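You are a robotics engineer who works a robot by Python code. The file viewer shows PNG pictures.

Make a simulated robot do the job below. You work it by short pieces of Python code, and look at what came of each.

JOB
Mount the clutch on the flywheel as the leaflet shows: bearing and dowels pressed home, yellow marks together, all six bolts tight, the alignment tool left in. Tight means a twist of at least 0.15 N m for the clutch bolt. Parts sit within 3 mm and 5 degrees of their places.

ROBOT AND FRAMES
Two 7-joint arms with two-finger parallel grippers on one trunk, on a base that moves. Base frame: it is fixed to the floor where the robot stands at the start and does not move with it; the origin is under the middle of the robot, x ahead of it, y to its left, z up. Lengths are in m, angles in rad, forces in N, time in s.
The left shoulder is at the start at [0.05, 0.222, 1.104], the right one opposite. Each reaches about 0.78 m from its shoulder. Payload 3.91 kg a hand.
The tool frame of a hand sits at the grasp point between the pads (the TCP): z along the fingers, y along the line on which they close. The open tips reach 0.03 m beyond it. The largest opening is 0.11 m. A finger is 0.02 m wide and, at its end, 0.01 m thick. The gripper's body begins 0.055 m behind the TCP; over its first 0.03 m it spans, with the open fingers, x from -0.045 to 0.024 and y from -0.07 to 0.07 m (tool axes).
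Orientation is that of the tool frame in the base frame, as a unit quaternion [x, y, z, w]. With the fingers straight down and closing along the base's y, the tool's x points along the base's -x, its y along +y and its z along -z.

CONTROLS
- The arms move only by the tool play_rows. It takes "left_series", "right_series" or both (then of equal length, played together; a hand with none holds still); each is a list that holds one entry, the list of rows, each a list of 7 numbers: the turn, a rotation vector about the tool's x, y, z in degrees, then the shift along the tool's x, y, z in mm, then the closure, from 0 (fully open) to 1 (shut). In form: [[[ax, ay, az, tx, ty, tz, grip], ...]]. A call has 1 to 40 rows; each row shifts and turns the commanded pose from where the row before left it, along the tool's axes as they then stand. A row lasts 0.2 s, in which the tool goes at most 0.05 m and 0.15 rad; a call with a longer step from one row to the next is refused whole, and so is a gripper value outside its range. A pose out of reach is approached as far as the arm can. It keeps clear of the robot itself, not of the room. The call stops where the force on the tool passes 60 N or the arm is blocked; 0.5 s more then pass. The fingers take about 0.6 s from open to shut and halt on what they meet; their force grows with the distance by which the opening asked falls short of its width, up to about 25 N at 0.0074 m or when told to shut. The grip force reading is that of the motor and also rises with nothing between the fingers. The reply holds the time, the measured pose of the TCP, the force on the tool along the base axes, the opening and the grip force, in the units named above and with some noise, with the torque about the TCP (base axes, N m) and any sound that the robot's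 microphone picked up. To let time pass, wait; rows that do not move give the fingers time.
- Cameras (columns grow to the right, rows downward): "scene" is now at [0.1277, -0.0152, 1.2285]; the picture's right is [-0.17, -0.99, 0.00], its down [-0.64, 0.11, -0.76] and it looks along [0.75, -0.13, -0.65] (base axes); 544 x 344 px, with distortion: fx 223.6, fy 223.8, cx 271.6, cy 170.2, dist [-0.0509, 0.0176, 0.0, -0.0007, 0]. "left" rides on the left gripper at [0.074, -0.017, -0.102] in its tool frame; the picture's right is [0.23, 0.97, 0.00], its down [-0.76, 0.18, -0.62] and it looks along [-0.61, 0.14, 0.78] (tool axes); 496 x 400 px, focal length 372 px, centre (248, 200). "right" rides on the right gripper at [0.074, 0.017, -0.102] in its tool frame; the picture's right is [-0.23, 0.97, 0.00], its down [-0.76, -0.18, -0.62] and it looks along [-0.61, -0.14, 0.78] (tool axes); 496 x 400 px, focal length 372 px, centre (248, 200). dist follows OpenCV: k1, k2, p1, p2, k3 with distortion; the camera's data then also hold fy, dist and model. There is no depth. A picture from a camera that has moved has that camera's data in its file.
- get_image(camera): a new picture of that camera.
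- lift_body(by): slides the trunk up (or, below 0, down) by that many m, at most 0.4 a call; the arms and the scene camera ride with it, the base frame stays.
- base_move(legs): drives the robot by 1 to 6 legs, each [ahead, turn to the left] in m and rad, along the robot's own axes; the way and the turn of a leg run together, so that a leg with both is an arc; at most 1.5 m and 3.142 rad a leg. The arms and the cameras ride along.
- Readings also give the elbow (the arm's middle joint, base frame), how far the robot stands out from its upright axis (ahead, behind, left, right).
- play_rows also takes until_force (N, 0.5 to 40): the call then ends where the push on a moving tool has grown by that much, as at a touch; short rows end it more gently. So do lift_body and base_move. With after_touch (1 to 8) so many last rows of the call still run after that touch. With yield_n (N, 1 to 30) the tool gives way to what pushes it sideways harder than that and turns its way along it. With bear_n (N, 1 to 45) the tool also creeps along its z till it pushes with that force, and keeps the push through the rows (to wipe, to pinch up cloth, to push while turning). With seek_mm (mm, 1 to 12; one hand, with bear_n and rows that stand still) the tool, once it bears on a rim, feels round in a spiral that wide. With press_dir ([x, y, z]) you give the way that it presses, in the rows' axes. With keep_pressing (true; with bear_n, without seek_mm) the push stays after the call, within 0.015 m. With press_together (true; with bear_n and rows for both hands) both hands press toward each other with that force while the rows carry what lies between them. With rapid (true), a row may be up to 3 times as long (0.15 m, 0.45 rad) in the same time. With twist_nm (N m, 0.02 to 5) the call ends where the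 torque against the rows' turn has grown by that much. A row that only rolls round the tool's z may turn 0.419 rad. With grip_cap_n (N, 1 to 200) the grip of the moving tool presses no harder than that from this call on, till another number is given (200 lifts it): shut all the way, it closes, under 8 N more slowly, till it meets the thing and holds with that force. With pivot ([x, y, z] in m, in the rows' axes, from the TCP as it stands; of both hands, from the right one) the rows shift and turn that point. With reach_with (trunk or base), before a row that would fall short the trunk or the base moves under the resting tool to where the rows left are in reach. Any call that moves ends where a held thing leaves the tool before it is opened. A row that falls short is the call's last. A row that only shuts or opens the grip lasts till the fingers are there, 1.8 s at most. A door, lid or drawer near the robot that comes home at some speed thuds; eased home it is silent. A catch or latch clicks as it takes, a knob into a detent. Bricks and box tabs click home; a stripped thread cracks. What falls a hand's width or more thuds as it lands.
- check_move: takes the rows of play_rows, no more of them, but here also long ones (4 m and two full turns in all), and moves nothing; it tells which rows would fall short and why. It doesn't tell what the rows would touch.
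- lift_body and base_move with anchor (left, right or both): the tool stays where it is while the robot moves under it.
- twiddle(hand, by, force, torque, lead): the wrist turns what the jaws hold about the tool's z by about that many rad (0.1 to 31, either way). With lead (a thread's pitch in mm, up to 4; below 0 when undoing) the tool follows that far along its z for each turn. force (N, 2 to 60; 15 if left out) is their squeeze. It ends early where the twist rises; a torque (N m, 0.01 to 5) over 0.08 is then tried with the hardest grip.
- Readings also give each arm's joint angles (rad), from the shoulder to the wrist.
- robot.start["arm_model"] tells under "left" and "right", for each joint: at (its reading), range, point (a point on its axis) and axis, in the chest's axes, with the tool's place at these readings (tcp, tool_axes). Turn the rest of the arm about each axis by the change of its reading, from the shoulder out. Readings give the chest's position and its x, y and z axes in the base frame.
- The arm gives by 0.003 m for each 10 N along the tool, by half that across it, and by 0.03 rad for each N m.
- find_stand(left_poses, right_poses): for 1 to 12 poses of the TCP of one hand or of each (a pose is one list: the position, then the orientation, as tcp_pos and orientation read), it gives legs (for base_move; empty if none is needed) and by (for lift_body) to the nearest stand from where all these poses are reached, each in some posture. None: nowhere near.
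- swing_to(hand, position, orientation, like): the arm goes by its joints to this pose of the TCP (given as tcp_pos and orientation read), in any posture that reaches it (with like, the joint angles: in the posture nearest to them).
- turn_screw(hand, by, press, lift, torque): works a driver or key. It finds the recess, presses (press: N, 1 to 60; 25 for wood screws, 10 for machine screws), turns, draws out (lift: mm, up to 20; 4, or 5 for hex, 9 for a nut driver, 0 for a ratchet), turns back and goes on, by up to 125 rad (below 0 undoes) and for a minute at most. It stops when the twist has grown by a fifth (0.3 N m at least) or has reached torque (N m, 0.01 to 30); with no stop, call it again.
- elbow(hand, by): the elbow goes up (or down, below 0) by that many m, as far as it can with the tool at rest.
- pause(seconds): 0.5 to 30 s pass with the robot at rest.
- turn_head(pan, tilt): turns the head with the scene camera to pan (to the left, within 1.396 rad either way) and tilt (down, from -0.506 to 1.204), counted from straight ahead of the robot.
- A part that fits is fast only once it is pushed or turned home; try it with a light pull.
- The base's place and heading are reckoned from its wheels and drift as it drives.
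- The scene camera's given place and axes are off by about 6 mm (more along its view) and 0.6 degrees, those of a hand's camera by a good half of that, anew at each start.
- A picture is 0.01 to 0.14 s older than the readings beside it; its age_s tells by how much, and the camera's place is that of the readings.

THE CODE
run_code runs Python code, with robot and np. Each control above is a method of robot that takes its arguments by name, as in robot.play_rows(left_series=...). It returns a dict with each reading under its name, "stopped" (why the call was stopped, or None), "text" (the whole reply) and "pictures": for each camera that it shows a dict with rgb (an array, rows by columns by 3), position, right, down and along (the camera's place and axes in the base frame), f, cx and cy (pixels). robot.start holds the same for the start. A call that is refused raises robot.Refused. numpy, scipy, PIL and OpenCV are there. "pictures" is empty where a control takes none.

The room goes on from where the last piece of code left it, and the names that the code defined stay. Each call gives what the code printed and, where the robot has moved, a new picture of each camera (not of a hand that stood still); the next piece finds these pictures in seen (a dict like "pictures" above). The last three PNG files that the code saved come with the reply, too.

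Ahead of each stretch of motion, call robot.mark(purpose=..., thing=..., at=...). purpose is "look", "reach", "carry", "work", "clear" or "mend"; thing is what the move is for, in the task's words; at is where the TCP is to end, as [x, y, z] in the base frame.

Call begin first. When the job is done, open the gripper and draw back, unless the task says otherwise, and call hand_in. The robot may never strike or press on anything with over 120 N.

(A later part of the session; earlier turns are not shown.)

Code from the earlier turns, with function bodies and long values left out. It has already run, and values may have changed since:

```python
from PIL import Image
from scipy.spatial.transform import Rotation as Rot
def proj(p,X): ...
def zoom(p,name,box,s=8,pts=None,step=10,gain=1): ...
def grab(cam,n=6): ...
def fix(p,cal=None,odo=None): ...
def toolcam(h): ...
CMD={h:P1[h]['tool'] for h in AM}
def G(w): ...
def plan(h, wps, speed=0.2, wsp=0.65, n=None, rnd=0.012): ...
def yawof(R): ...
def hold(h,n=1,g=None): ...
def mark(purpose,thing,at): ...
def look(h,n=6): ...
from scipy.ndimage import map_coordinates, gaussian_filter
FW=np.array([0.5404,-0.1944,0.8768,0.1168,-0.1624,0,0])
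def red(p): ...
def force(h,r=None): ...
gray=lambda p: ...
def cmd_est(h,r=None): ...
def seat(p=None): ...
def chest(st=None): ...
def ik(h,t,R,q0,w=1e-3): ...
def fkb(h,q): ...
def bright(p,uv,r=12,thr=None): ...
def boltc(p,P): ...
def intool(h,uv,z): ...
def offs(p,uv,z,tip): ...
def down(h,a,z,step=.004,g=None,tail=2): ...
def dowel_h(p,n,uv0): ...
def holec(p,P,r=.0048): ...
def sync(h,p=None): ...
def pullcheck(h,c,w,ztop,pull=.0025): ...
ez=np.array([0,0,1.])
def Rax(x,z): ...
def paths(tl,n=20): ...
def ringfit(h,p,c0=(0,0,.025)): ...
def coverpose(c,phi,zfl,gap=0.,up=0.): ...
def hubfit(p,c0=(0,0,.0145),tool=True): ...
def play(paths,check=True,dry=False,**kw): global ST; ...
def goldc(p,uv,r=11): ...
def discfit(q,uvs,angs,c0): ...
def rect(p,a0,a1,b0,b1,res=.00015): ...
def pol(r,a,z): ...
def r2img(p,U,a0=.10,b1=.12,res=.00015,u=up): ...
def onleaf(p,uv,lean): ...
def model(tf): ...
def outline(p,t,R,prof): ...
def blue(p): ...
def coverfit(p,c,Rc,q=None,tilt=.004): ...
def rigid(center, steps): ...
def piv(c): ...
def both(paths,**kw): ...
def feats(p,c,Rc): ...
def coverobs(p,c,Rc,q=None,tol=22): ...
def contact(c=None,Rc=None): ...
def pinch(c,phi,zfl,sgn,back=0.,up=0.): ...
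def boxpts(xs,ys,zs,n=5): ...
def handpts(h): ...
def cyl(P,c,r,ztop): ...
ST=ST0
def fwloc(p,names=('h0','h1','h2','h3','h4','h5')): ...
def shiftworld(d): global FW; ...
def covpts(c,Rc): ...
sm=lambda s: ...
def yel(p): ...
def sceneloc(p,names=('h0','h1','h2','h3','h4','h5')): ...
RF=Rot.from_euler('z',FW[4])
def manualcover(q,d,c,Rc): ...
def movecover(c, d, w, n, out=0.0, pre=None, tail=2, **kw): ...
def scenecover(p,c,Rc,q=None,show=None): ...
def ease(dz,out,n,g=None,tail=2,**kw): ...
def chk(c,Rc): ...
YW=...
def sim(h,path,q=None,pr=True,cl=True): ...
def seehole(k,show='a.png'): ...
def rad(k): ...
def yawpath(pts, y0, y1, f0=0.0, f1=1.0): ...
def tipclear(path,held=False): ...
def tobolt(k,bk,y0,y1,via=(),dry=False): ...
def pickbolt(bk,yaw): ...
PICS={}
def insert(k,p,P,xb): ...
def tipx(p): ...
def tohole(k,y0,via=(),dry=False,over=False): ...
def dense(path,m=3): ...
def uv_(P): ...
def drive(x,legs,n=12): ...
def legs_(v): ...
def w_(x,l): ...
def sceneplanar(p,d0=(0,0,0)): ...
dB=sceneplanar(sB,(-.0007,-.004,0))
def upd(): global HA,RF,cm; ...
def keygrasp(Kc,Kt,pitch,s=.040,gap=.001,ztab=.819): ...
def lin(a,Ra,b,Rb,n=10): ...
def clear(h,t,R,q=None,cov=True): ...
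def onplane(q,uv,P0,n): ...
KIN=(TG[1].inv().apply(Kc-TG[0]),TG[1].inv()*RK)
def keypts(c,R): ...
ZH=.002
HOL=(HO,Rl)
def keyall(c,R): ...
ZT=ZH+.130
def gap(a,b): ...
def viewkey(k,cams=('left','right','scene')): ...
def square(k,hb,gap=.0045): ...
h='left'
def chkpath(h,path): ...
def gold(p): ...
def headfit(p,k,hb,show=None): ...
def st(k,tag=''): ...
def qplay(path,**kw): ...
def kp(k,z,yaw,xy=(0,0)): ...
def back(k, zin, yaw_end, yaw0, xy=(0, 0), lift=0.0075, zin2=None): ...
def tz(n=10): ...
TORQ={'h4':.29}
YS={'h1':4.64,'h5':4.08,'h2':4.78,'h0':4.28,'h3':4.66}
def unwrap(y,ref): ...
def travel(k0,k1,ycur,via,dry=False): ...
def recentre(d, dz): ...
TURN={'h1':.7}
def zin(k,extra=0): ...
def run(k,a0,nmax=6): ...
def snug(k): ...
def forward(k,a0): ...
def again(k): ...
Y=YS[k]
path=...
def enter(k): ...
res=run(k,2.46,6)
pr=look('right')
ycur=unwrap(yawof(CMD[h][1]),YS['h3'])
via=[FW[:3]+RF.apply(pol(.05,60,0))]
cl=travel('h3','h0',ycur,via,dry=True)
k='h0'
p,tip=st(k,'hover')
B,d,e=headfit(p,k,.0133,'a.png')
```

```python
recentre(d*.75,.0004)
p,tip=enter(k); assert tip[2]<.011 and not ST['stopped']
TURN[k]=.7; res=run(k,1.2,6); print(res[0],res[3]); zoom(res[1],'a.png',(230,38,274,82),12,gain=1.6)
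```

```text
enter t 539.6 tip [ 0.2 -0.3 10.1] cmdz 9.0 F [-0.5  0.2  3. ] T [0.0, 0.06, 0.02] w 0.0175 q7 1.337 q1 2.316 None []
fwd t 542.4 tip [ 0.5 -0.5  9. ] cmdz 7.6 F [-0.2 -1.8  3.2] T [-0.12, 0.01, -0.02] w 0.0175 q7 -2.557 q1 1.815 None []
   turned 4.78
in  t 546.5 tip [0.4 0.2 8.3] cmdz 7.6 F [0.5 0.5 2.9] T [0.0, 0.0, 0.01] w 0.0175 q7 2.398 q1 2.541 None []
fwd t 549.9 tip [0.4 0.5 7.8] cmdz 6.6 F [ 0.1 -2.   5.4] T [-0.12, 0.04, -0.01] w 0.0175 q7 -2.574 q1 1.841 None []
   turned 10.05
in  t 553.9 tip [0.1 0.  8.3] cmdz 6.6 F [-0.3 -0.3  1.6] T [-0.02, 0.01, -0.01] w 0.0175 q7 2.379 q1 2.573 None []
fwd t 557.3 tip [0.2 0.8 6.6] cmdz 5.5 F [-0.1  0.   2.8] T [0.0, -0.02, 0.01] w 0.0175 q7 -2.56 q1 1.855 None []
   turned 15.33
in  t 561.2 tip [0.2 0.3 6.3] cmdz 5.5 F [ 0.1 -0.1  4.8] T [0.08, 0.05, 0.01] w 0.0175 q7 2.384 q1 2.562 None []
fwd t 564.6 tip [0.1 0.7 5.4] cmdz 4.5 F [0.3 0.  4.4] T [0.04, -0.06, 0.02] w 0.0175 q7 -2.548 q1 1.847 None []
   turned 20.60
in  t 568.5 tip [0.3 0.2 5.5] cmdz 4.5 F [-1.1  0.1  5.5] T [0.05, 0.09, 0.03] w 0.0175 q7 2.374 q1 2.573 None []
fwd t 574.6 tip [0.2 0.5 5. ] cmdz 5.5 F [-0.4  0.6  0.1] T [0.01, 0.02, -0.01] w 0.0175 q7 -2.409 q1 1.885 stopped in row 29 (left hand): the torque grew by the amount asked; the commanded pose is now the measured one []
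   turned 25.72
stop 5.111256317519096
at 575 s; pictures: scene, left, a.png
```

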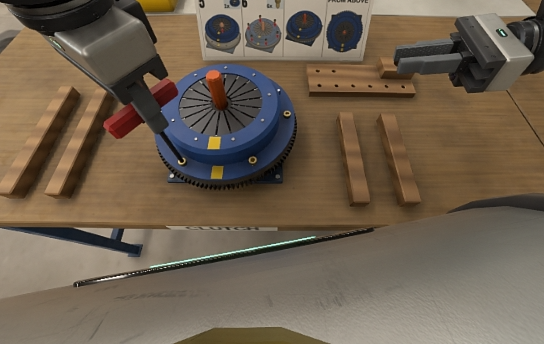

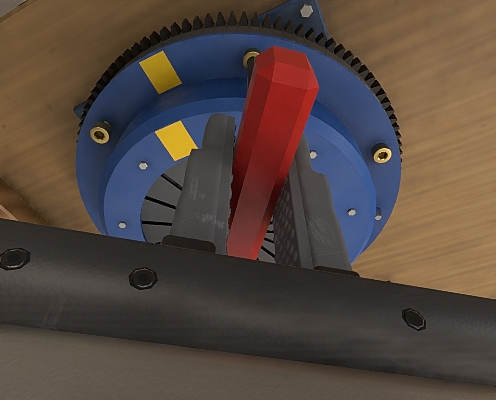

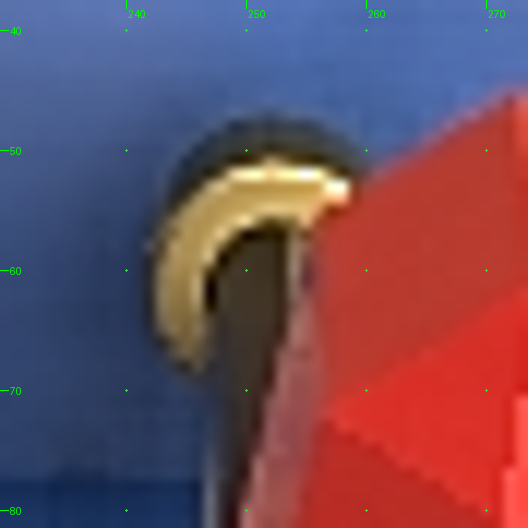

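```python
assert snug('h0')
ycur=unwrap(yawof(CMD[h][1]),YS['h0']); print(ycur)
YS['h2']=4.9
cl=travel('h0','h2',ycur,[],dry=True); assert cl>.008
r=travel('h0','h2',ycur,[]); k='h2'; p,tip=st(k,'hover'); B,d,e=headfit(p,k,.0133,'a.png'); print((CMD[h][1].inv()*p['tool'][1]).as_rotvec())
```

```text
snug h0 0.15 575.7 T [-0.03, -0.01, 0.29] F [-1.9, -0.9, -0.6] 0.0175 None []
-0.9812563712101212
26 rows, shaft clear 0.0095 rest 4.47
every row is in reach
every row is in reach
26 rows, shaft clear 0.0095 rest 4.47
hover t 581.2 tip [-0.1  0.1 17.5] cmdz 17.5 F [ 0.1  0.4 -0.5] T [0.0, 0.0, -0.02] w 0.0175 q7 2.562 q1 2.204 None []
head [-0.0001  0.0009] n 30 e 0.098 head-tip [ 0.0001  0.0008 -0.0042]
[-0.002  -0.0012  0.0003]
at 581 s; pictures: scene, left, a.png
```

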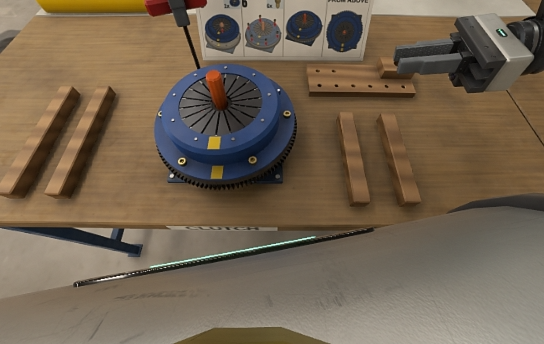

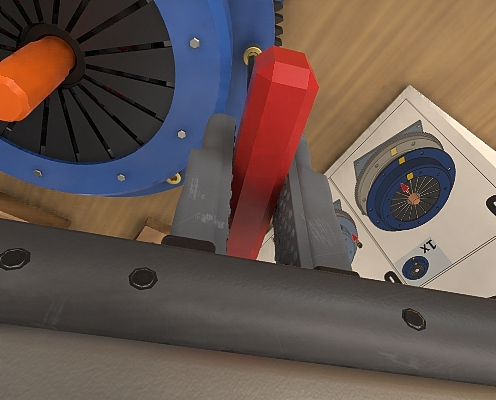

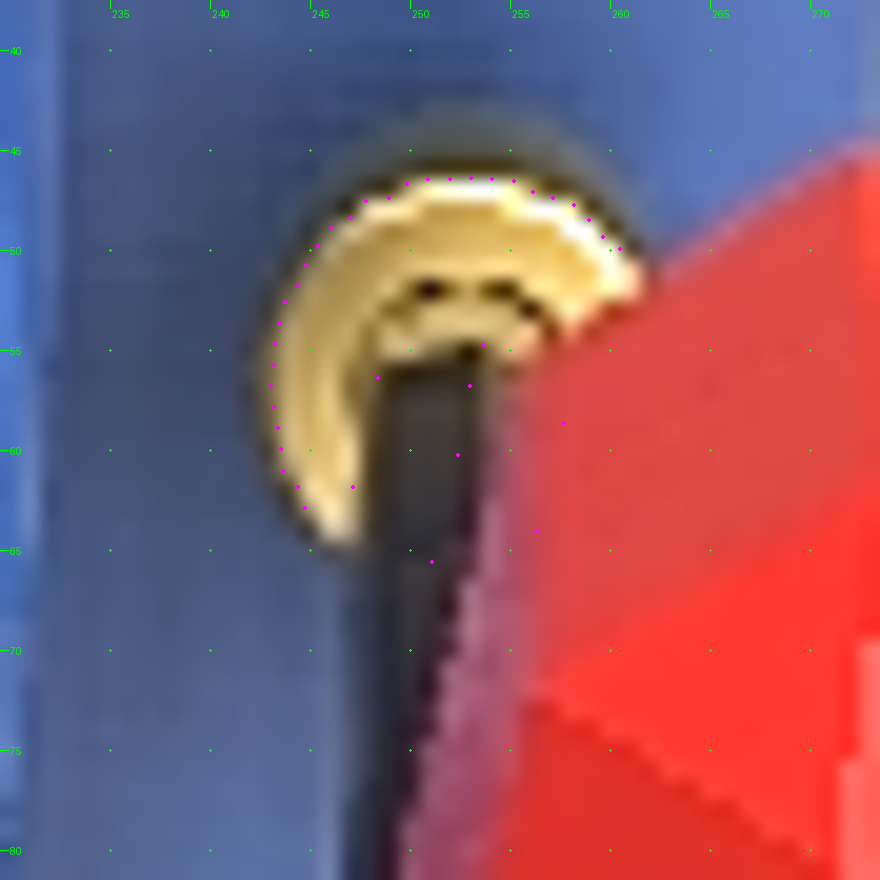

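```python
recentre(d*.6,0)
p,tip=enter(k); assert tip[2]<.011 and not ST['stopped']
TURN[k]=.7; res=run(k,1.2,6); print(res[0],res[3]); zoom(res[1],'a.png',(230,38,274,82),12,gain=1.6)
```

```text
enter t 583.8 tip [-0.3  1.2 13.8] cmdz 9.0 F [-0.8  0.3  9.8] T [-0.05, 0.12, 0.02] w 0.0175 q7 1.445 q1 2.082 None []
Traceback (most recent call last):
  File "code166", line 2, in <module>
    p,tip=enter(k); assert tip[2]<.011 and not ST['stopped']
                           ^^^^^^^^^^^^^^^^^^^^^^^^^^^^^^^^^
AssertionError
at 584 s; pictures: scene, left
```

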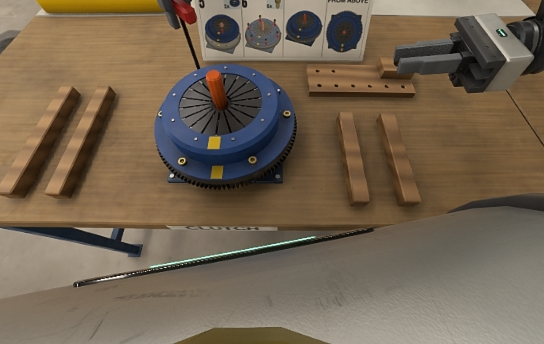

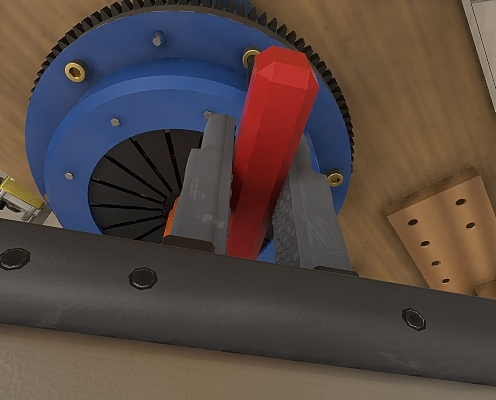

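```python
p=look(h,12); B,d,e=headfit(p,k,.0136,'a.png')
```

```text
head [-0.0002  0.0015] n 29 e 0.098 head-tip [ 0.      0.0003 -0.0002]
at 584 s; pictures: a.png
```

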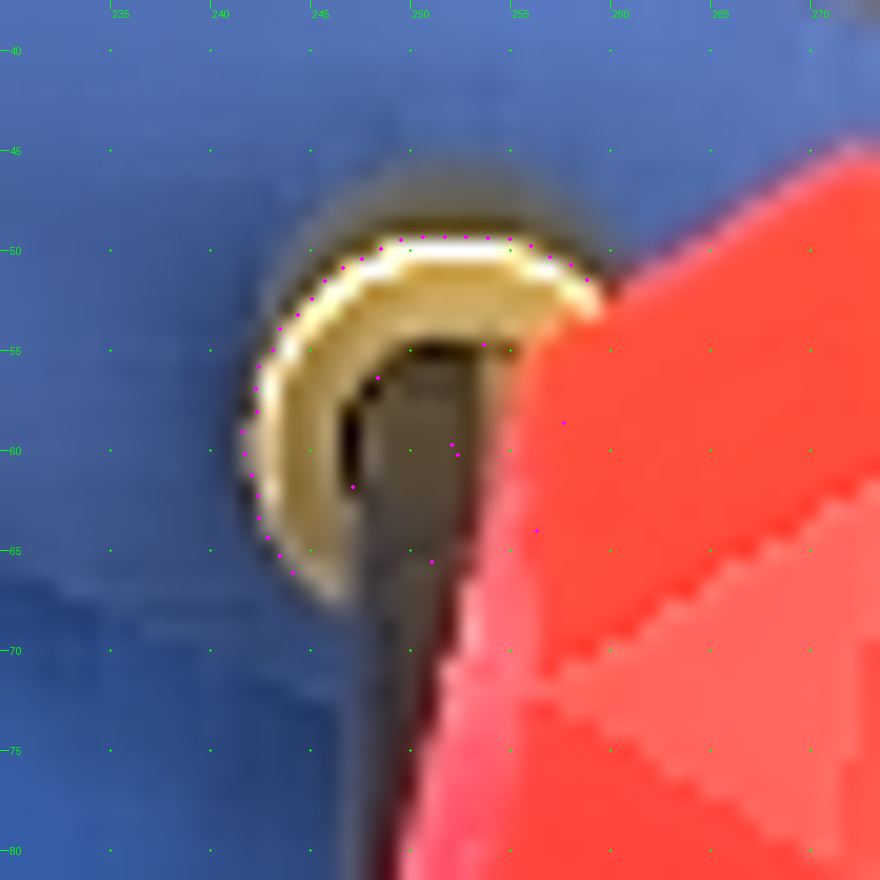

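```python
Y=YS[k]
path=[kp(k,.0146,Y-1.2),kp(k,.0146,Y-1.45)]+[kp(k,z,Y-a) for z,a in ((.0135,1.58),(.0125,1.68),(.0115,1.78),(.010,1.9),(.009,2.02))]
r=qplay(path,twist_nm=.15); p,tip=st(k,'enter'); assert tip[2]<.0112 and not ST['stopped']
TURN[k]=1.3; res=run(k,2.02,6); print(res[0],res[3]); zoom(res[1],'a.png',(230,38,274,82),12,gain=1.6)
```

```text
enter t 585.6 tip [ 0.6  0.5 13.7] cmdz 9.0 F [-1.   0.5 10. ] T [-0.02, 0.06, 0.0] w 0.0175 q7 0.658 q1 2.026 None []
Traceback (most recent call last):
  File "code168", line 3, in <module>
    r=qplay(path,twist_nm=.15); p,tip=st(k,'enter'); assert tip[2]<.0112 and not ST['stopped']
                                                            ^^^^^^^^^^^^^^^^^^^^^^^^^^^^^^^^^^
AssertionError
at 586 s; pictures: scene, left
```

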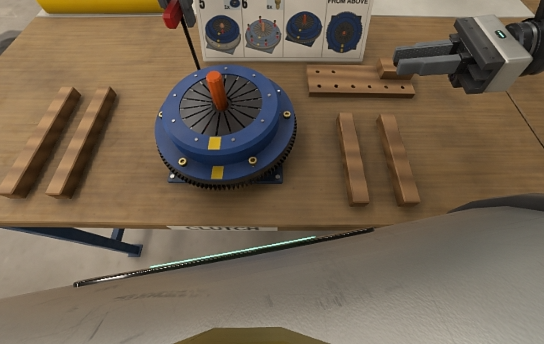

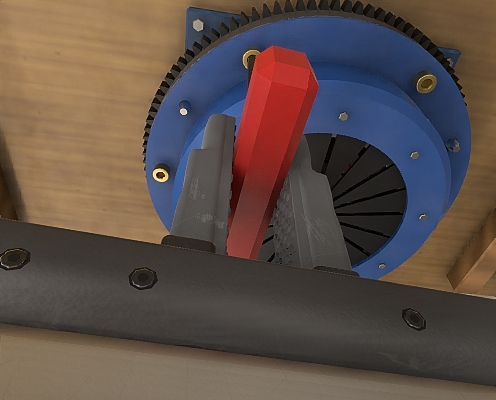

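```python
def tap(k,a,da=.33):
    Y=YS[k]; r=qplay([kp(k,.0158,Y-a),kp(k,.0158,Y-a-da),kp(k,.0145,Y-a-da),kp(k,.012,Y-a-da),kp(k,.0095,Y-a-da-.02)]); return st(k,'tap')
p,tip=tap(k,2.02); zoom(p,'a.png',(230,38,274,82),16,gain=1.6); assert tip[2]<.0115 and not ST['stopped']
TURN[k]=1.0; res=run(k,2.37,6); print(res[0],res[3]); zoom(res[1],'a.png',(230,38,274,82),12,gain=1.6)
```

```text
tap t 586.8 tip [ 0.7  0.3 13.4] cmdz 9.5 F [-1.7  0.1  6.5] T [-0.07, 0.1, -0.03] w 0.0175 q7 0.318 q1 1.995 None []
Traceback (most recent call last):
  File "code169", line 3, in <module>
    p,tip=tap(k,2.02); zoom(p,'a.png',(230,38,274,82),16,gain=1.6); assert tip[2]<.0115 and not ST['stopped']
                                                                           ^^^^^^^^^^^^^^^^^^^^^^^^^^^^^^^^^^
AssertionError
at 587 s; pictures: scene, left, a.png
```

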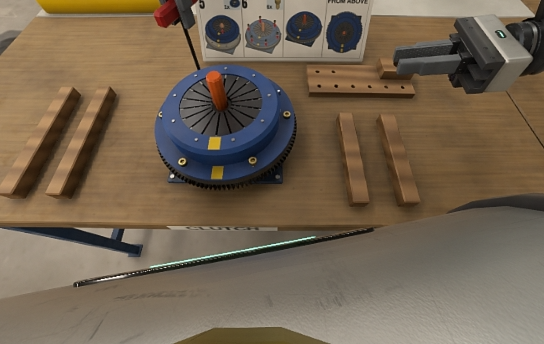

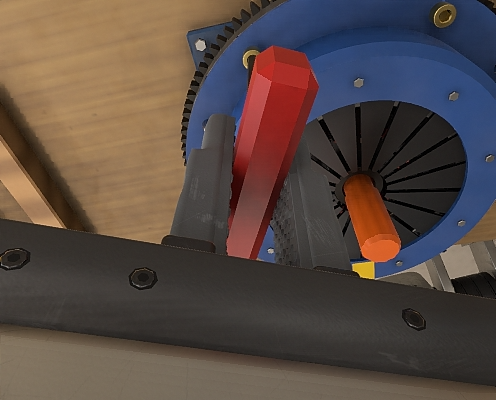

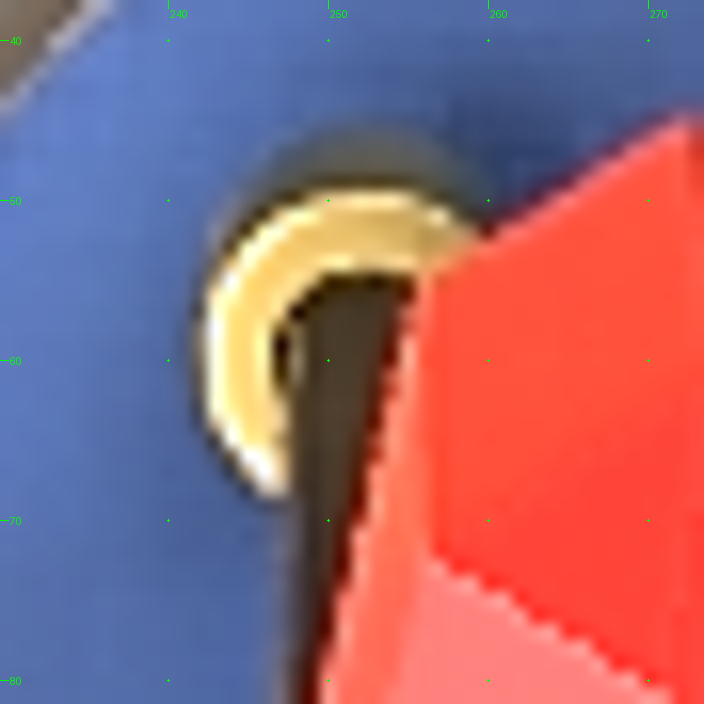

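```python
def rect(p,C,yaw=0,half=.008,n=400,gain=1.4):
    q=fix(p); s=np.linspace(-half,half,n); A,Bm=np.meshgrid(s,-s); P=C+Rot.from_euler('z',yaw).apply(np.c_[A.ravel(),Bm.ravel(),0*A.ravel()]); uv=proj(q,P)
    a=np.asarray(p['rgb'],float); return np.clip(np.stack([map_coordinates(a[...,c],[uv[:,1],uv[:,0]],order=3) for c in range(3)],-1).reshape(n,n,3)*gain,0,255).astype(np.uint8)
PY={'b2':-3.8,'b3':-2.25,'b4':-1.2,'b5':-.6}; BH={'b2':'h2','b3':'h1','b4':'h0','b5':'h5'}
YP={'h2':-2.779,'h1':-1.732,'h0':-.685,'h5':YW['h5']-dB[2]}
BP={'b2':(.6295,-.4923),'b3':(.6224,-.5309),'b4':(.6165,-.5709),'b5':(.6099,-.6109)}
ims=[]
for bk in PY:
    # picture axes: right = direction that the key's corner has at the start of a stroke
    yaw=YS[BH[bk]]-dB[2]-(YP[BH[bk]]-PY[bk]); ims.append(rect(PICS[bk],np.r_[BP[bk],.8465],yaw,.007,480))
Image.fromarray(np.hstack(ims)).save('a.png')
```

```text
at 587 s; pictures: a.png
```

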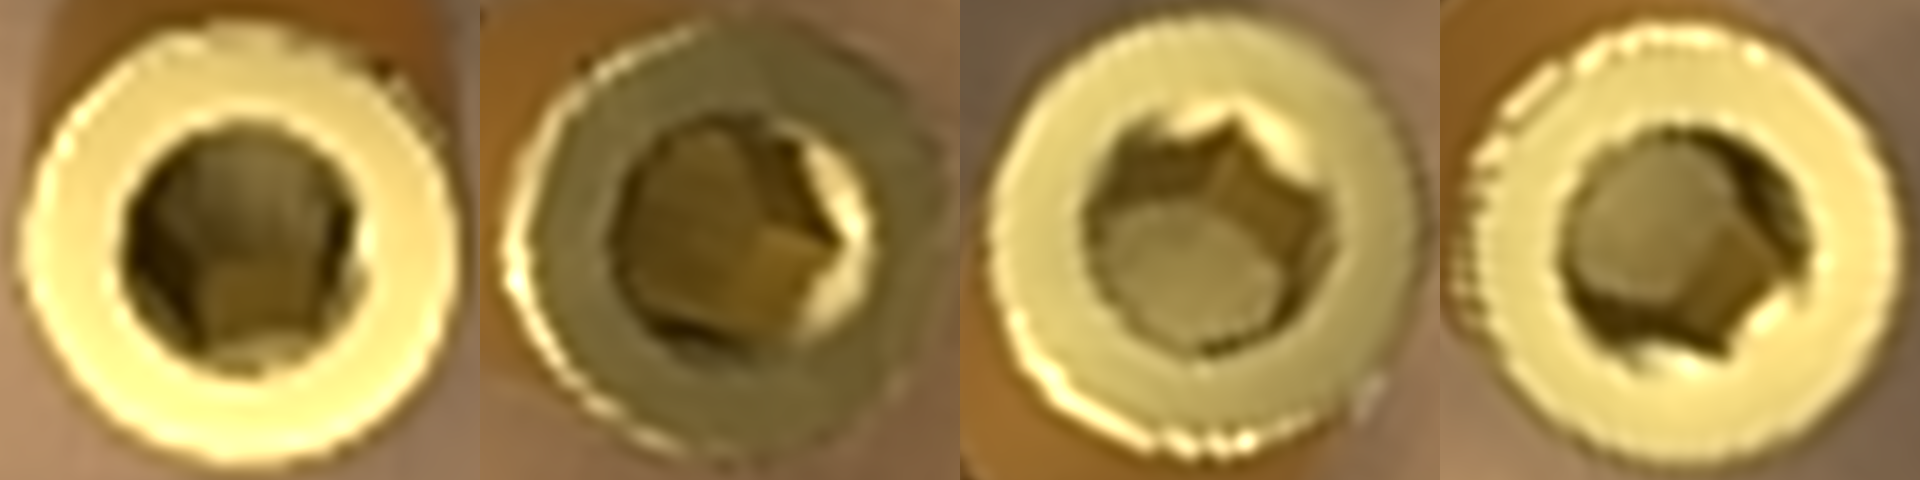

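```python
Y=YS[k]; a0=2.37; recentre((-.0003,0),0)
path=[kp(k,.0128,Y-a0-.02)]+[kp(k,z,Y-a0-a) for z,a in ((.0128,.14),(.0126,.28),(.0125,.42),(.0124,.56),(.0124,.70),(.0124,.84),(.0124,.98),(.012,1.12),(.0105,1.22),(.009,1.3))]
r=qplay(path,twist_nm=.15); p,tip=st(k,'enter'); zoom(p,'a.png',(230,38,274,82),16,gain=1.6); assert tip[2]<.0115 and not ST['stopped']
TURN[k]=1.3; res=run(k,a0+1.3,7); print(res[0],res[3]); zoom(res[1],'a.png',(230,38,274,82),12,gain=1.6)
```

```text
enter t 589.5 tip [ 0.1 -0.1  9.1] cmdz 9.0 F [ 1.  -1.   2.8] T [-0.06, 0.01, 0.01] w 0.0175 q7 -0.953 q1 1.909 None []
fwd t 590.9 tip [0.4 0.  8.4] cmdz 8.0 F [-0.5 -1.9  4.7] T [-0.15, 0.05, -0.01] w 0.0175 q7 -2.536 q1 1.827 None []
   turned 2.91
in  t 595.1 tip [0.6 0.4 9.5] cmdz 8.0 F [-0.6  0.2  4.2] T [0.02, -0.02, 0.01] w 0.0175 q7 2.58 q1 2.183 None []
fwd t 598.4 tip [ 1.  -0.3  8.1] cmdz 7.0 F [ 0.5 -0.2  4.2] T [0.06, -0.11, 0.0] w 0.0175 q7 -2.527 q1 1.84 None []
   turned 8.18
in  t 602.4 tip [-0.  -0.1  7.8] cmdz 7.0 F [ 0.6 -0.4  3. ] T [-0.11, 0.05, -0.02] w 0.0175 q7 2.564 q1 2.182 None []
fwd t 605.7 tip [-0.3  0.3  7. ] cmdz 5.9 F [0.2 0.8 3.6] T [0.07, 0.04, -0.01] w 0.0175 q7 -2.527 q1 1.841 None []
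   turned 13.46
in  t 609.5 tip [0.2 0.2 7. ] cmdz 5.9 F [-0.3 -1.1  3. ] T [-0.09, 0.04, -0.03] w 0.0175 q7 2.566 q1 2.19 None []
fwd t 612.9 tip [ 0.2 -0.4  6.3] cmdz 4.9 F [ 0.8 -0.4  4.5] T [-0.07, -0.1, 0.02] w 0.0175 q7 -2.525 q1 1.838 None []
   turned 18.73
in  t 616.8 tip [-0.2  0.7  6.4] cmdz 4.9 F [-0.4 -0.6  3.3] T [-0.11, 0.03, -0.02] w 0.0175 q7 2.569 q1 2.178 None []
fwd t 620.7 tip [-0.6  0.3  4.8] cmdz 3.8 F [0.1 0.1 4.2] T [-0.01, 0.11, 0.04] w 0.0175 q7 -2.531 q1 1.829 None []
   turned 24.01
in  t 624.5 tip [0.1 0.2 5. ] cmdz 3.8 F [-0.5 -0.7  5.2] T [0.01, 0.07, 0.0] w 0.0175 q7 2.569 q1 2.185 None []
fwd t 627.1 tip [0.3 0.4 5.4] cmdz 5.7 F [-0.2 -0.7 -0.2] T [-0.03, 0.01, 0.01] w 0.0175 q7 1.614 q1 2.101 stopped in row 11 (left hand): the torque grew by the amount asked; the commanded pose is now the measured one []
   turned 25.03
stop 1.021929840238884
at 627 s; pictures: scene, left, a.png
```

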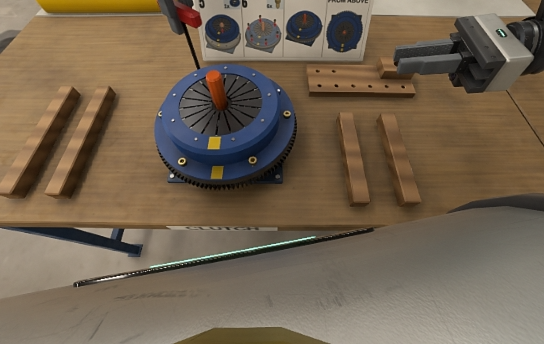

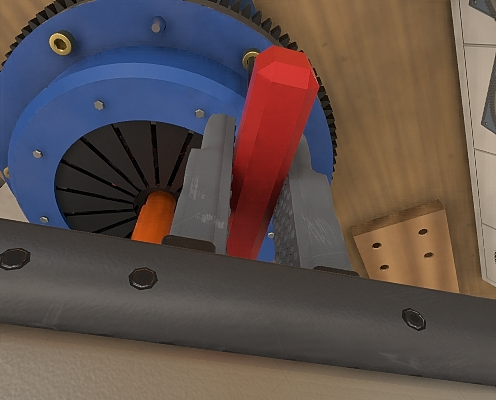

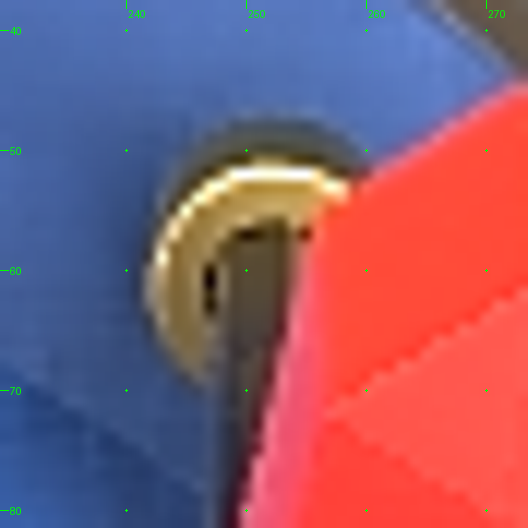

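```python
assert snug('h2')
ycur=unwrap(yawof(CMD[h][1]),YS['h2']); print(ycur)
via=[FW[:3]+RF.apply(pol(.05,120,0))]
cl=travel('h2','h5',ycur,via,dry=True); assert cl>.008
```

```text
snug h2 0.15 628.0 T [0.02, 0.03, 0.27] F [-0.6, -0.2, -0.2] 0.0175 None []
3.728069341374507
15 rows, shaft clear 0.0095 rest 0.00
every row is in reach
every row is in reach
at 628 s; pictures: scene, left
```

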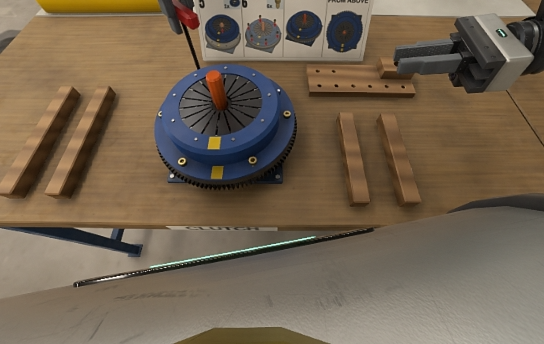

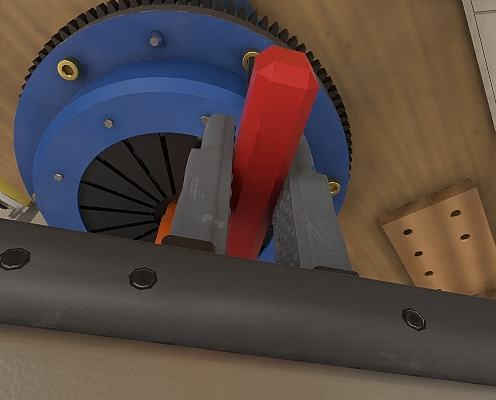

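```python
r=travel('h2','h5',ycur,via); k='h5'; p,tip=st(k,'hover'); B,d,e=headfit(p,k,.0133,'a.png'); print((CMD[h][1].inv()*p['tool'][1]).as_rotvec())
```

```text
15 rows, shaft clear 0.0095 rest 0.00
hover t 632.1 tip [-1.2 -0.4 17.8] cmdz 17.5 F [-0.6 -0.5 -0.5] T [-0.03, 0.0, 0.0] w 0.0175 q7 2.621 q1 2.135 None []
head [-0. -0.] n 28 e 0.109 head-tip [ 0.0012  0.0003 -0.0045]
[0.0023 0.002  0.0068]
at 632 s; pictures: scene, left, a.png
```

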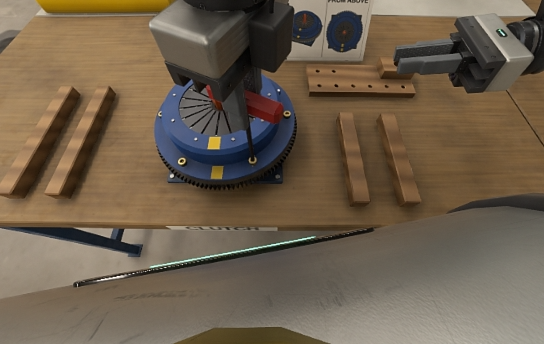

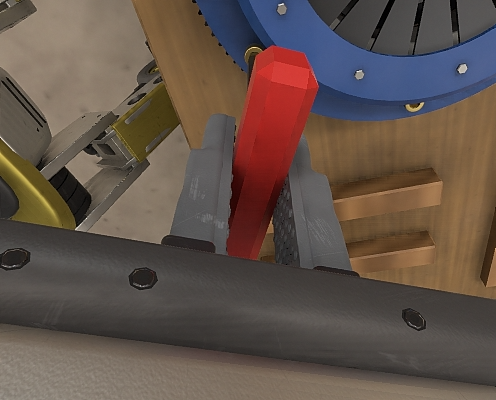

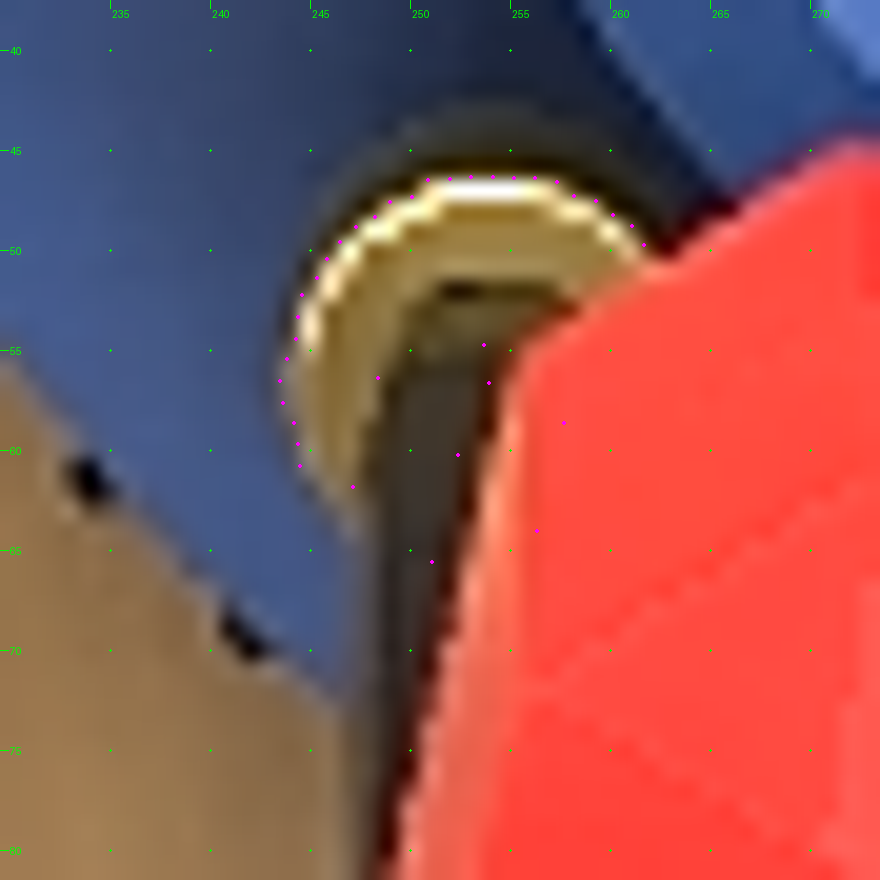

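```python
def enter(k):
    Y=YS[k]; mark('work','clutch bolt',kp(k,.004,0)[0])
    path=[kp(k,.0155,Y),kp(k,.0135,Y-.02)]+[kp(k,z,Y-a) for z,a in ((.0127,.1),(.0125,.24),(.0124,.38),(.0124,.52),(.0123,.66),(.0122,.8),(.012,.94),(.0108,1.08),(.009,1.2))]
    r=qplay(path,twist_nm=.15); return st(k,'enter')
recentre(d*.7,.0002)
p,tip=enter(k); assert tip[2]<.0113 and not ST['stopped']
TURN[k]=.9; res=run(k,1.2,6); print(res[0],res[3]); zoom(res[1],'a.png',(230,38,274,82),12,gain=1.6)
pr=look('right'); zoom(pr,'b.png',(120,20,360,150),6,gain=1.4)
```

```text
enter t 634.8 tip [0.2 0.5 9.1] cmdz 9.0 F [-0.2  1.1  1.7] T [0.0, 0.05, 0.01] w 0.0175 q7 1.501 q1 1.953 None []
fwd t 637.6 tip [-0.3  0.8  8.6] cmdz 7.6 F [-0.1 -0.7  6. ] T [-0.03, 0.04, 0.02] w 0.0175 q7 -2.503 q1 1.721 None []
   turned 4.98
in  t 641.5 tip [-0.7  0.4  8.6] cmdz 7.6 F [0.3 0.6 5. ] T [0.11, 0.03, -0.04] w 0.0175 q7 2.393 q1 2.473 None []
fwd t 644.9 tip [0.1 0.  7.4] cmdz 6.5 F [0.  0.2 4.1] T [-0.06, 0.04, 0.01] w 0.0175 q7 -2.492 q1 1.731 None []
   turned 10.25
in  t 648.7 tip [0.2 0.5 8. ] cmdz 6.5 F [-0.2  0.   5.1] T [0.1, -0.01, -0.03] w 0.0175 q7 2.367 q1 2.496 None []
fwd t 652.1 tip [-0.1  0.7  6.7] cmdz 5.5 F [ 0.9 -0.5  4.9] T [-0.01, 0.0, 0.02] w 0.0175 q7 -2.498 q1 1.744 None []
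   turned 15.53
in  t 656.0 tip [-0.4  0.8  7. ] cmdz 5.5 F [-0.4  0.9  6.1] T [0.06, 0.06, -0.01] w 0.0175 q7 2.342 q1 2.517 None []
fwd t 659.4 tip [0.1 0.7 6.1] cmdz 4.4 F [ 0.1 -0.7  7.3] T [0.03, 0.02, 0.02] w 0.0175 q7 -2.503 q1 1.761 None []
   turned 20.80
in  t 663.3 tip [0.3 0.6 5.4] cmdz 4.4 F [-0.3  1.7  7.7] T [0.11, 0.03, -0.03] w 0.0175 q7 2.318 q1 2.545 None []
fwd t 668.7 tip [0.1 0.  5.2] cmdz 5.6 F [ 0.1 -0.4 -0.1] T [0.02, -0.01, 0.0] w 0.0175 q7 -1.719 q1 1.848 stopped in row 25 (left hand): the torque grew by the amount asked; the commanded pose is now the measured one []
   turned 25.27
stop 4.464912820320232
at 669 s; pictures: scene, left, a.png, b.png
```

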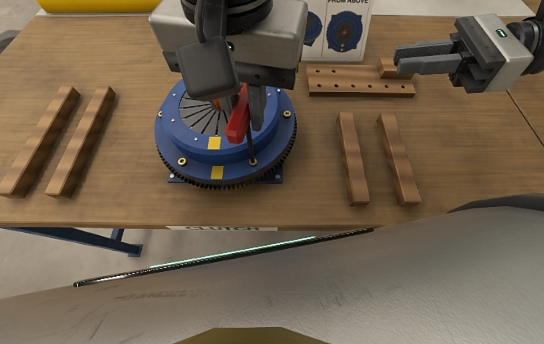

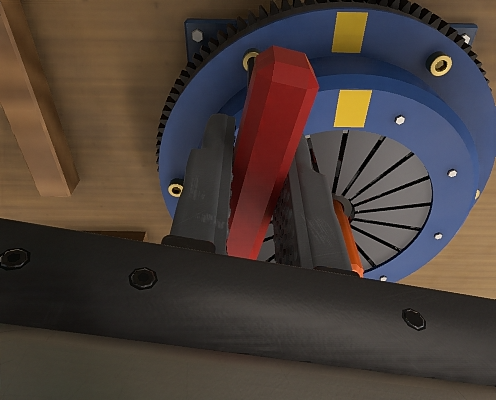

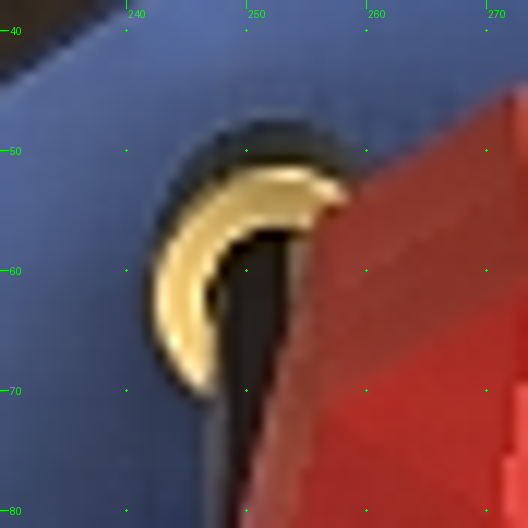

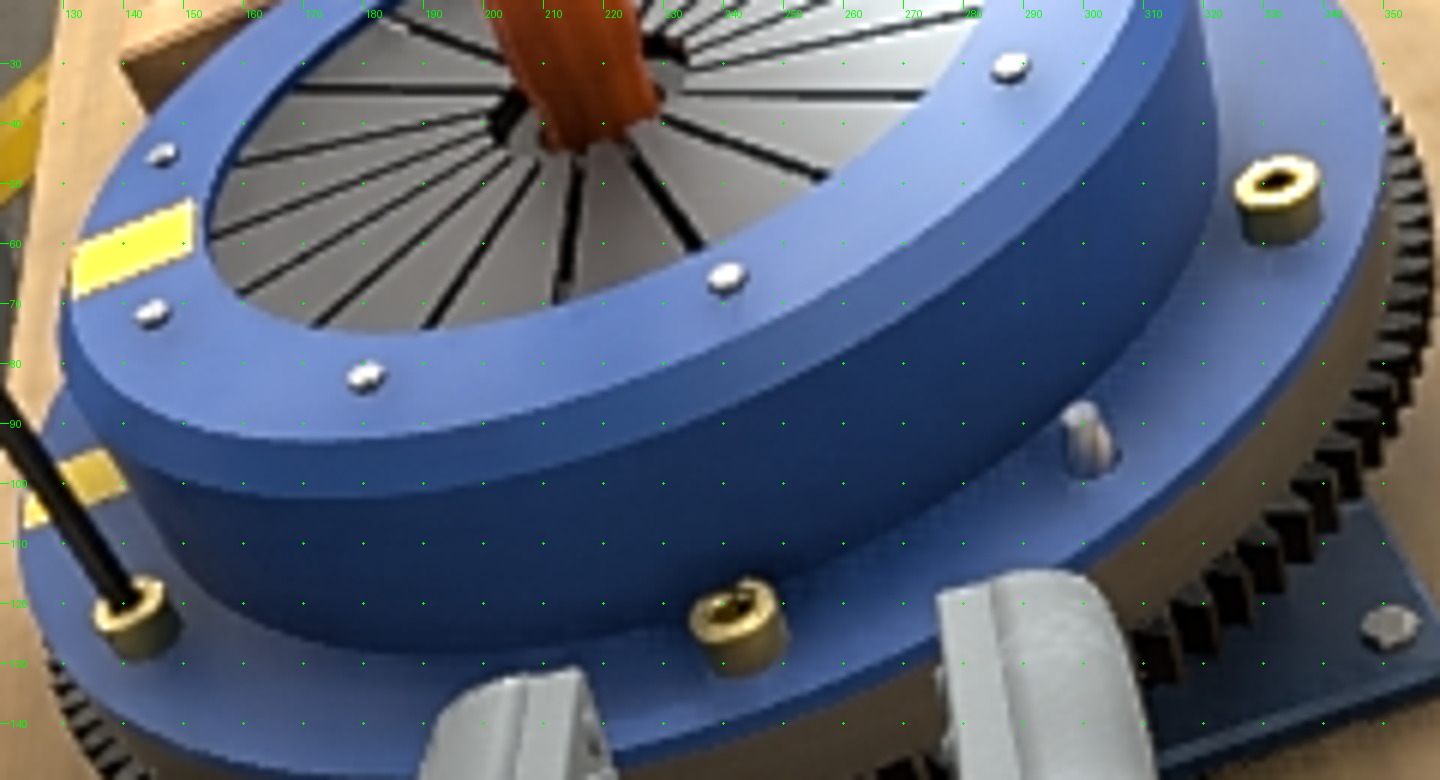

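```python
assert snug('h5')
t,R=CMD['left']; R1=R*Rot.from_rotvec([0,0,-.07]); r=qplay([(t,R1,1.)]); print('released',r['left_torque'],TORQ)
Rl2=HOL[1]*Rot.from_rotvec([0,0,np.pi]); HO2=np.array([.50,-.205,1.07]); print((R1.inv()*Rl2).as_rotvec())
KC=HO2+Rl2.apply([0,0,ZH-.0005]); Rr=HOL[1]*KIN[1].inv(); tr=KC-Rr.apply(KIN[0])+HOL[1].apply([0,0,.001])
pl_=[(t+ez*.004,R1,1.)]+plan('left',[(t+ez*.058+rad('h5')*.002,None,None),(HO2,Rl2,None)],speed=.15,wsp=.6,rnd=.006)
pre=tr-Rr.apply([0,0,.035])
pr_=plan('right',[(pre+[0,-.06,0],Rr,None),(pre,Rr,None)],speed=.16); pr_=hold('right',len(pl_)+2-len(pr_))+pr_; pl_+=pl_[-1:]*2
for a,b in zip(pl_,pr_):
    tip=a[0]+a[1].apply([0,0,ZT]); print(tip.round(3),'r %.3f'%np.linalg.norm((tip-FW[:3])[:2]),'gap %.3f'%gap(a,b))
sim('left',pl_); sim('right',pr_); play({'left':pl_,'right':pr_},dry=True)
```

```text
snug h5 0.15 669.7 T [0.04, 0.08, 0.26] F [-2.7, 0.3, -0.4] 0.0175 None []
released [-0.02, 0.07, -0.01] {'h4': 0.29, 'h1': 0.35, 'h3': 0.32, 'h0': 0.29, 'h2': 0.27, 'h5': 0.26}
[ 1.0159 -0.0248 -0.2106]
[ 0.43  -0.239  0.891] r 0.117 gap 0.164
[ 0.43  -0.239  0.901] r 0.117 gap 0.168
[ 0.429 -0.24   0.93 ] r 0.118 gap 0.185
[ 0.429 -0.245  0.945] r 0.120 gap 0.199
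[ 0.431 -0.255  0.946] r 0.122 gap 0.209
[ 0.434 -0.265  0.949] r 0.125 gap 0.212
[ 0.437 -0.274  0.953] r 0.128 gap 0.192
[ 0.441 -0.283  0.959] r 0.130 gap 0.159
[ 0.445 -0.291  0.967] r 0.133 gap 0.128
[ 0.45  -0.299  0.976] r 0.135 gap 0.099
[ 0.456 -0.305  0.986] r 0.136 gap 0.075
[ 0.461 -0.309  0.995] r 0.136 gap 0.059
[ 0.464 -0.311  1.   ] r 0.136 gap 0.043
[ 0.464 -0.311  1.   ] r 0.136 gap 0.031
[ 0.464 -0.311  1.   ] r 0.136 gap 0.026
left 15 q [ 1.32  0.72 -1.05  1.94 -0.95  1.2  -2.22] err 0.0000 {'table': 0.214, 'tool': 0.079, 'leaf': 0.301, 'cover': 0.111, 'arm-tool': 0.189}
right 15 q [ 1.53  1.23 -1.28  2.45 -1.27  0.62 -0.05] err 0.0000 {'table': 0.139, 'tool': 0.183, 'leaf': 0.22, 'cover': 0.151, 'arm-tool': 0.279}
CHECK 15 every row is in reach
at 670 s; pictures: scene, left
```

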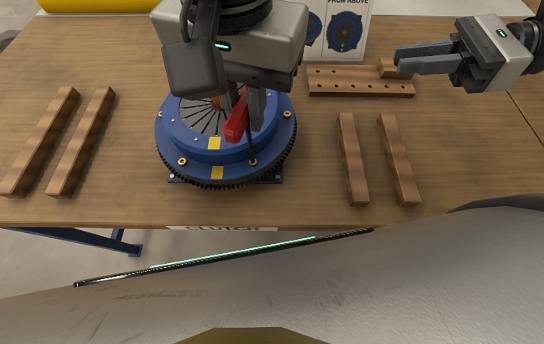

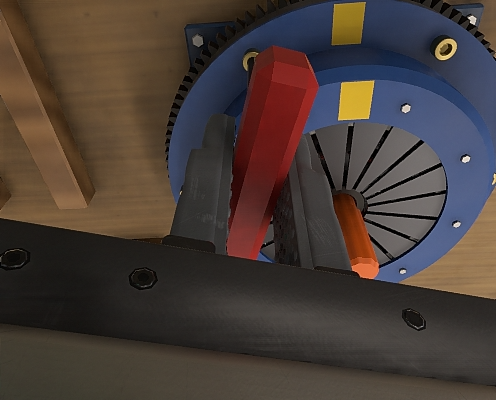

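```python
mark('carry','hex key',HO2); r=play({'left':pl_,'right':pr_})
pr=look('right',10); pl=look('left',10); t,R=pl['tool']; Kw=(t+R.apply([0,0,ZH-.0005]),R*Rot.from_rotvec([0,0,np.pi]))
t,R=pr['tool']; rel=R.inv().apply(Kw[0]-t)-KIN[0]; print('to go in right tool',rel,((R.inv()*Kw[1])*KIN[1].inv()).as_rotvec())
zoom(pr,'a.png',(100,0,380,270),4,proj(fix(pr),keypts(*Kw)),gain=1.2)
```

```text
t 673.7 stopped: None ["left joints allow a turn about the tool's z of: [0.873, -6.283]", "right joints allow a turn about the tool's z of: [3.142, -2.967]"] chest z 1.1064
  left pos [ 0.5005 -0.2036  1.0691] cmd [ 0.5   -0.205  1.07 ] yaw -0.158 z [-0.2687 -0.8069 -0.5261] 
    F [-0.1, 0.4, -1.2] T [0.03, 0.0, -0.03] w 0.0175 gf 24.5 q [1.314, 0.721, -1.037, 1.946, -0.953, 1.197, -2.222] fk-tcp [-0.0003 -0.0004 -0.0002]
  right pos [ 0.4761 -0.2919  1.0782] cmd [ 0.4755 -0.2933  1.0762] yaw -1.851 z [ 0.2176  0.8728 -0.4368] 
    F [-0.3, 0.7, 0.5] T [0.01, -0.01, -0.02] w 0.0219 gf 0.1 q [1.459, 1.215, -1.199, 2.45, -1.297, 0.654, -0.017] fk-tcp [ 0.0008  0.0012 -0.0007]
to go in right tool [-0.0016 -0.0003  0.0369] [ 0.0021 -0.0018  0.0008]
at 674 s; pictures: scene, right, left, a.png
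```

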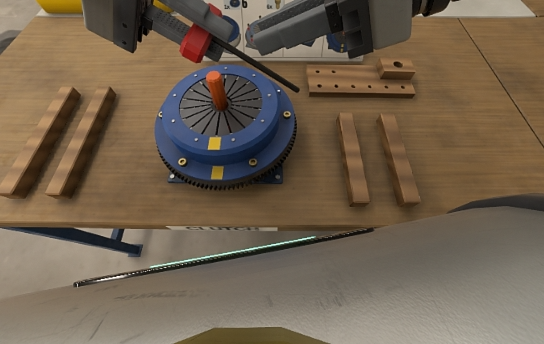

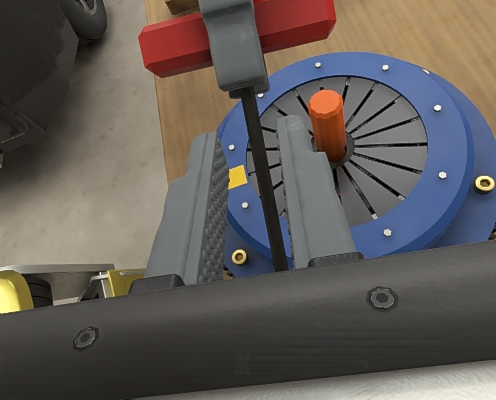

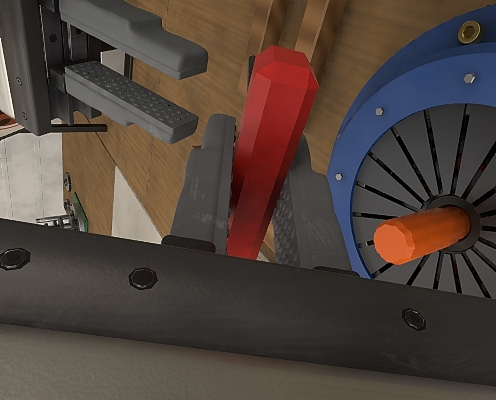

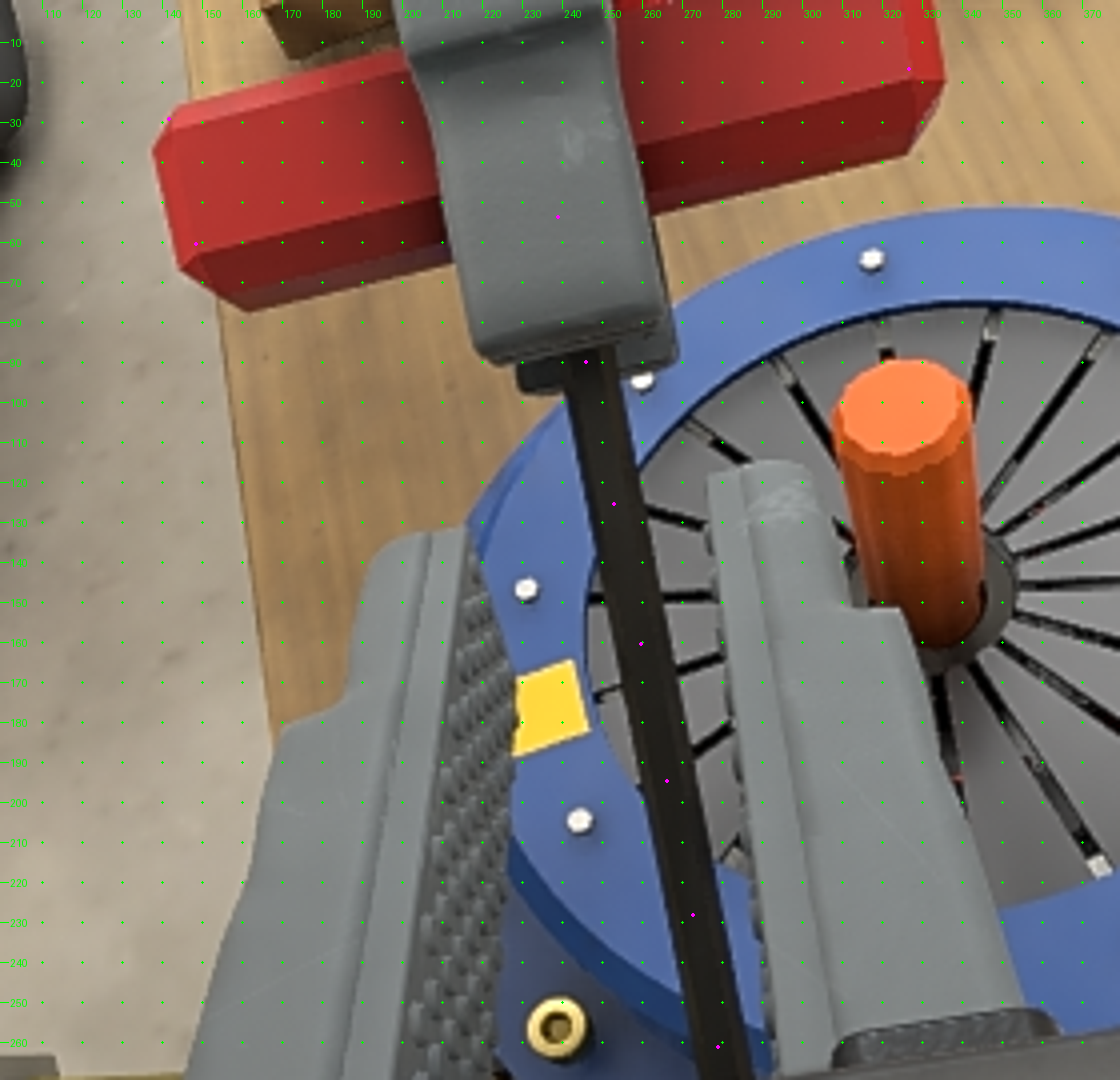

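```python
t,R=CMD['right']; t2=t+R.apply([-.003,0,.0353])
mark('reach','hex key',t2)
path=plan('right',[(t2,None,G(.018))],speed=.08)+[(t2,R,1.),(t2,R,1.)]
r=play({'right':path}); assert .0045<r['right_gripper_width']<.007
pr=look('right',10); zoom(pr,'a.png',(100,0,380,270),4,proj(fix(toolcam('right')),keypts(*KIN)),gain=1.2)
ps=grab('scene'); zoom(ps,'b.png',(160,10,310,110),8)
```

```text
t 675.7 stopped: None ['left_mean force: [0.08, -0.2, -0.99]', 'right_mean force: [-0.36, 0.09, -0.13]', "right joints allow a turn about the tool's z of: [2.793, -3.142]"] chest z 1.1064
  right pos [ 0.4838 -0.2611  1.0594] cmd [ 0.4826 -0.2636  1.0581] yaw -1.851 z [ 0.2155  0.873  -0.4375] 
    F [0.0, 0.7, 0.0] T [-0.01, 0.01, -0.02] w 0.0058 gf 24.4 q [1.443, 1.084, -1.271, 2.431, -1.525, 0.621, 0.15] fk-tcp [ 0.0004 -0.0001 -0.0005]
at 676 s; pictures: scene, right, a.png, b.png
```

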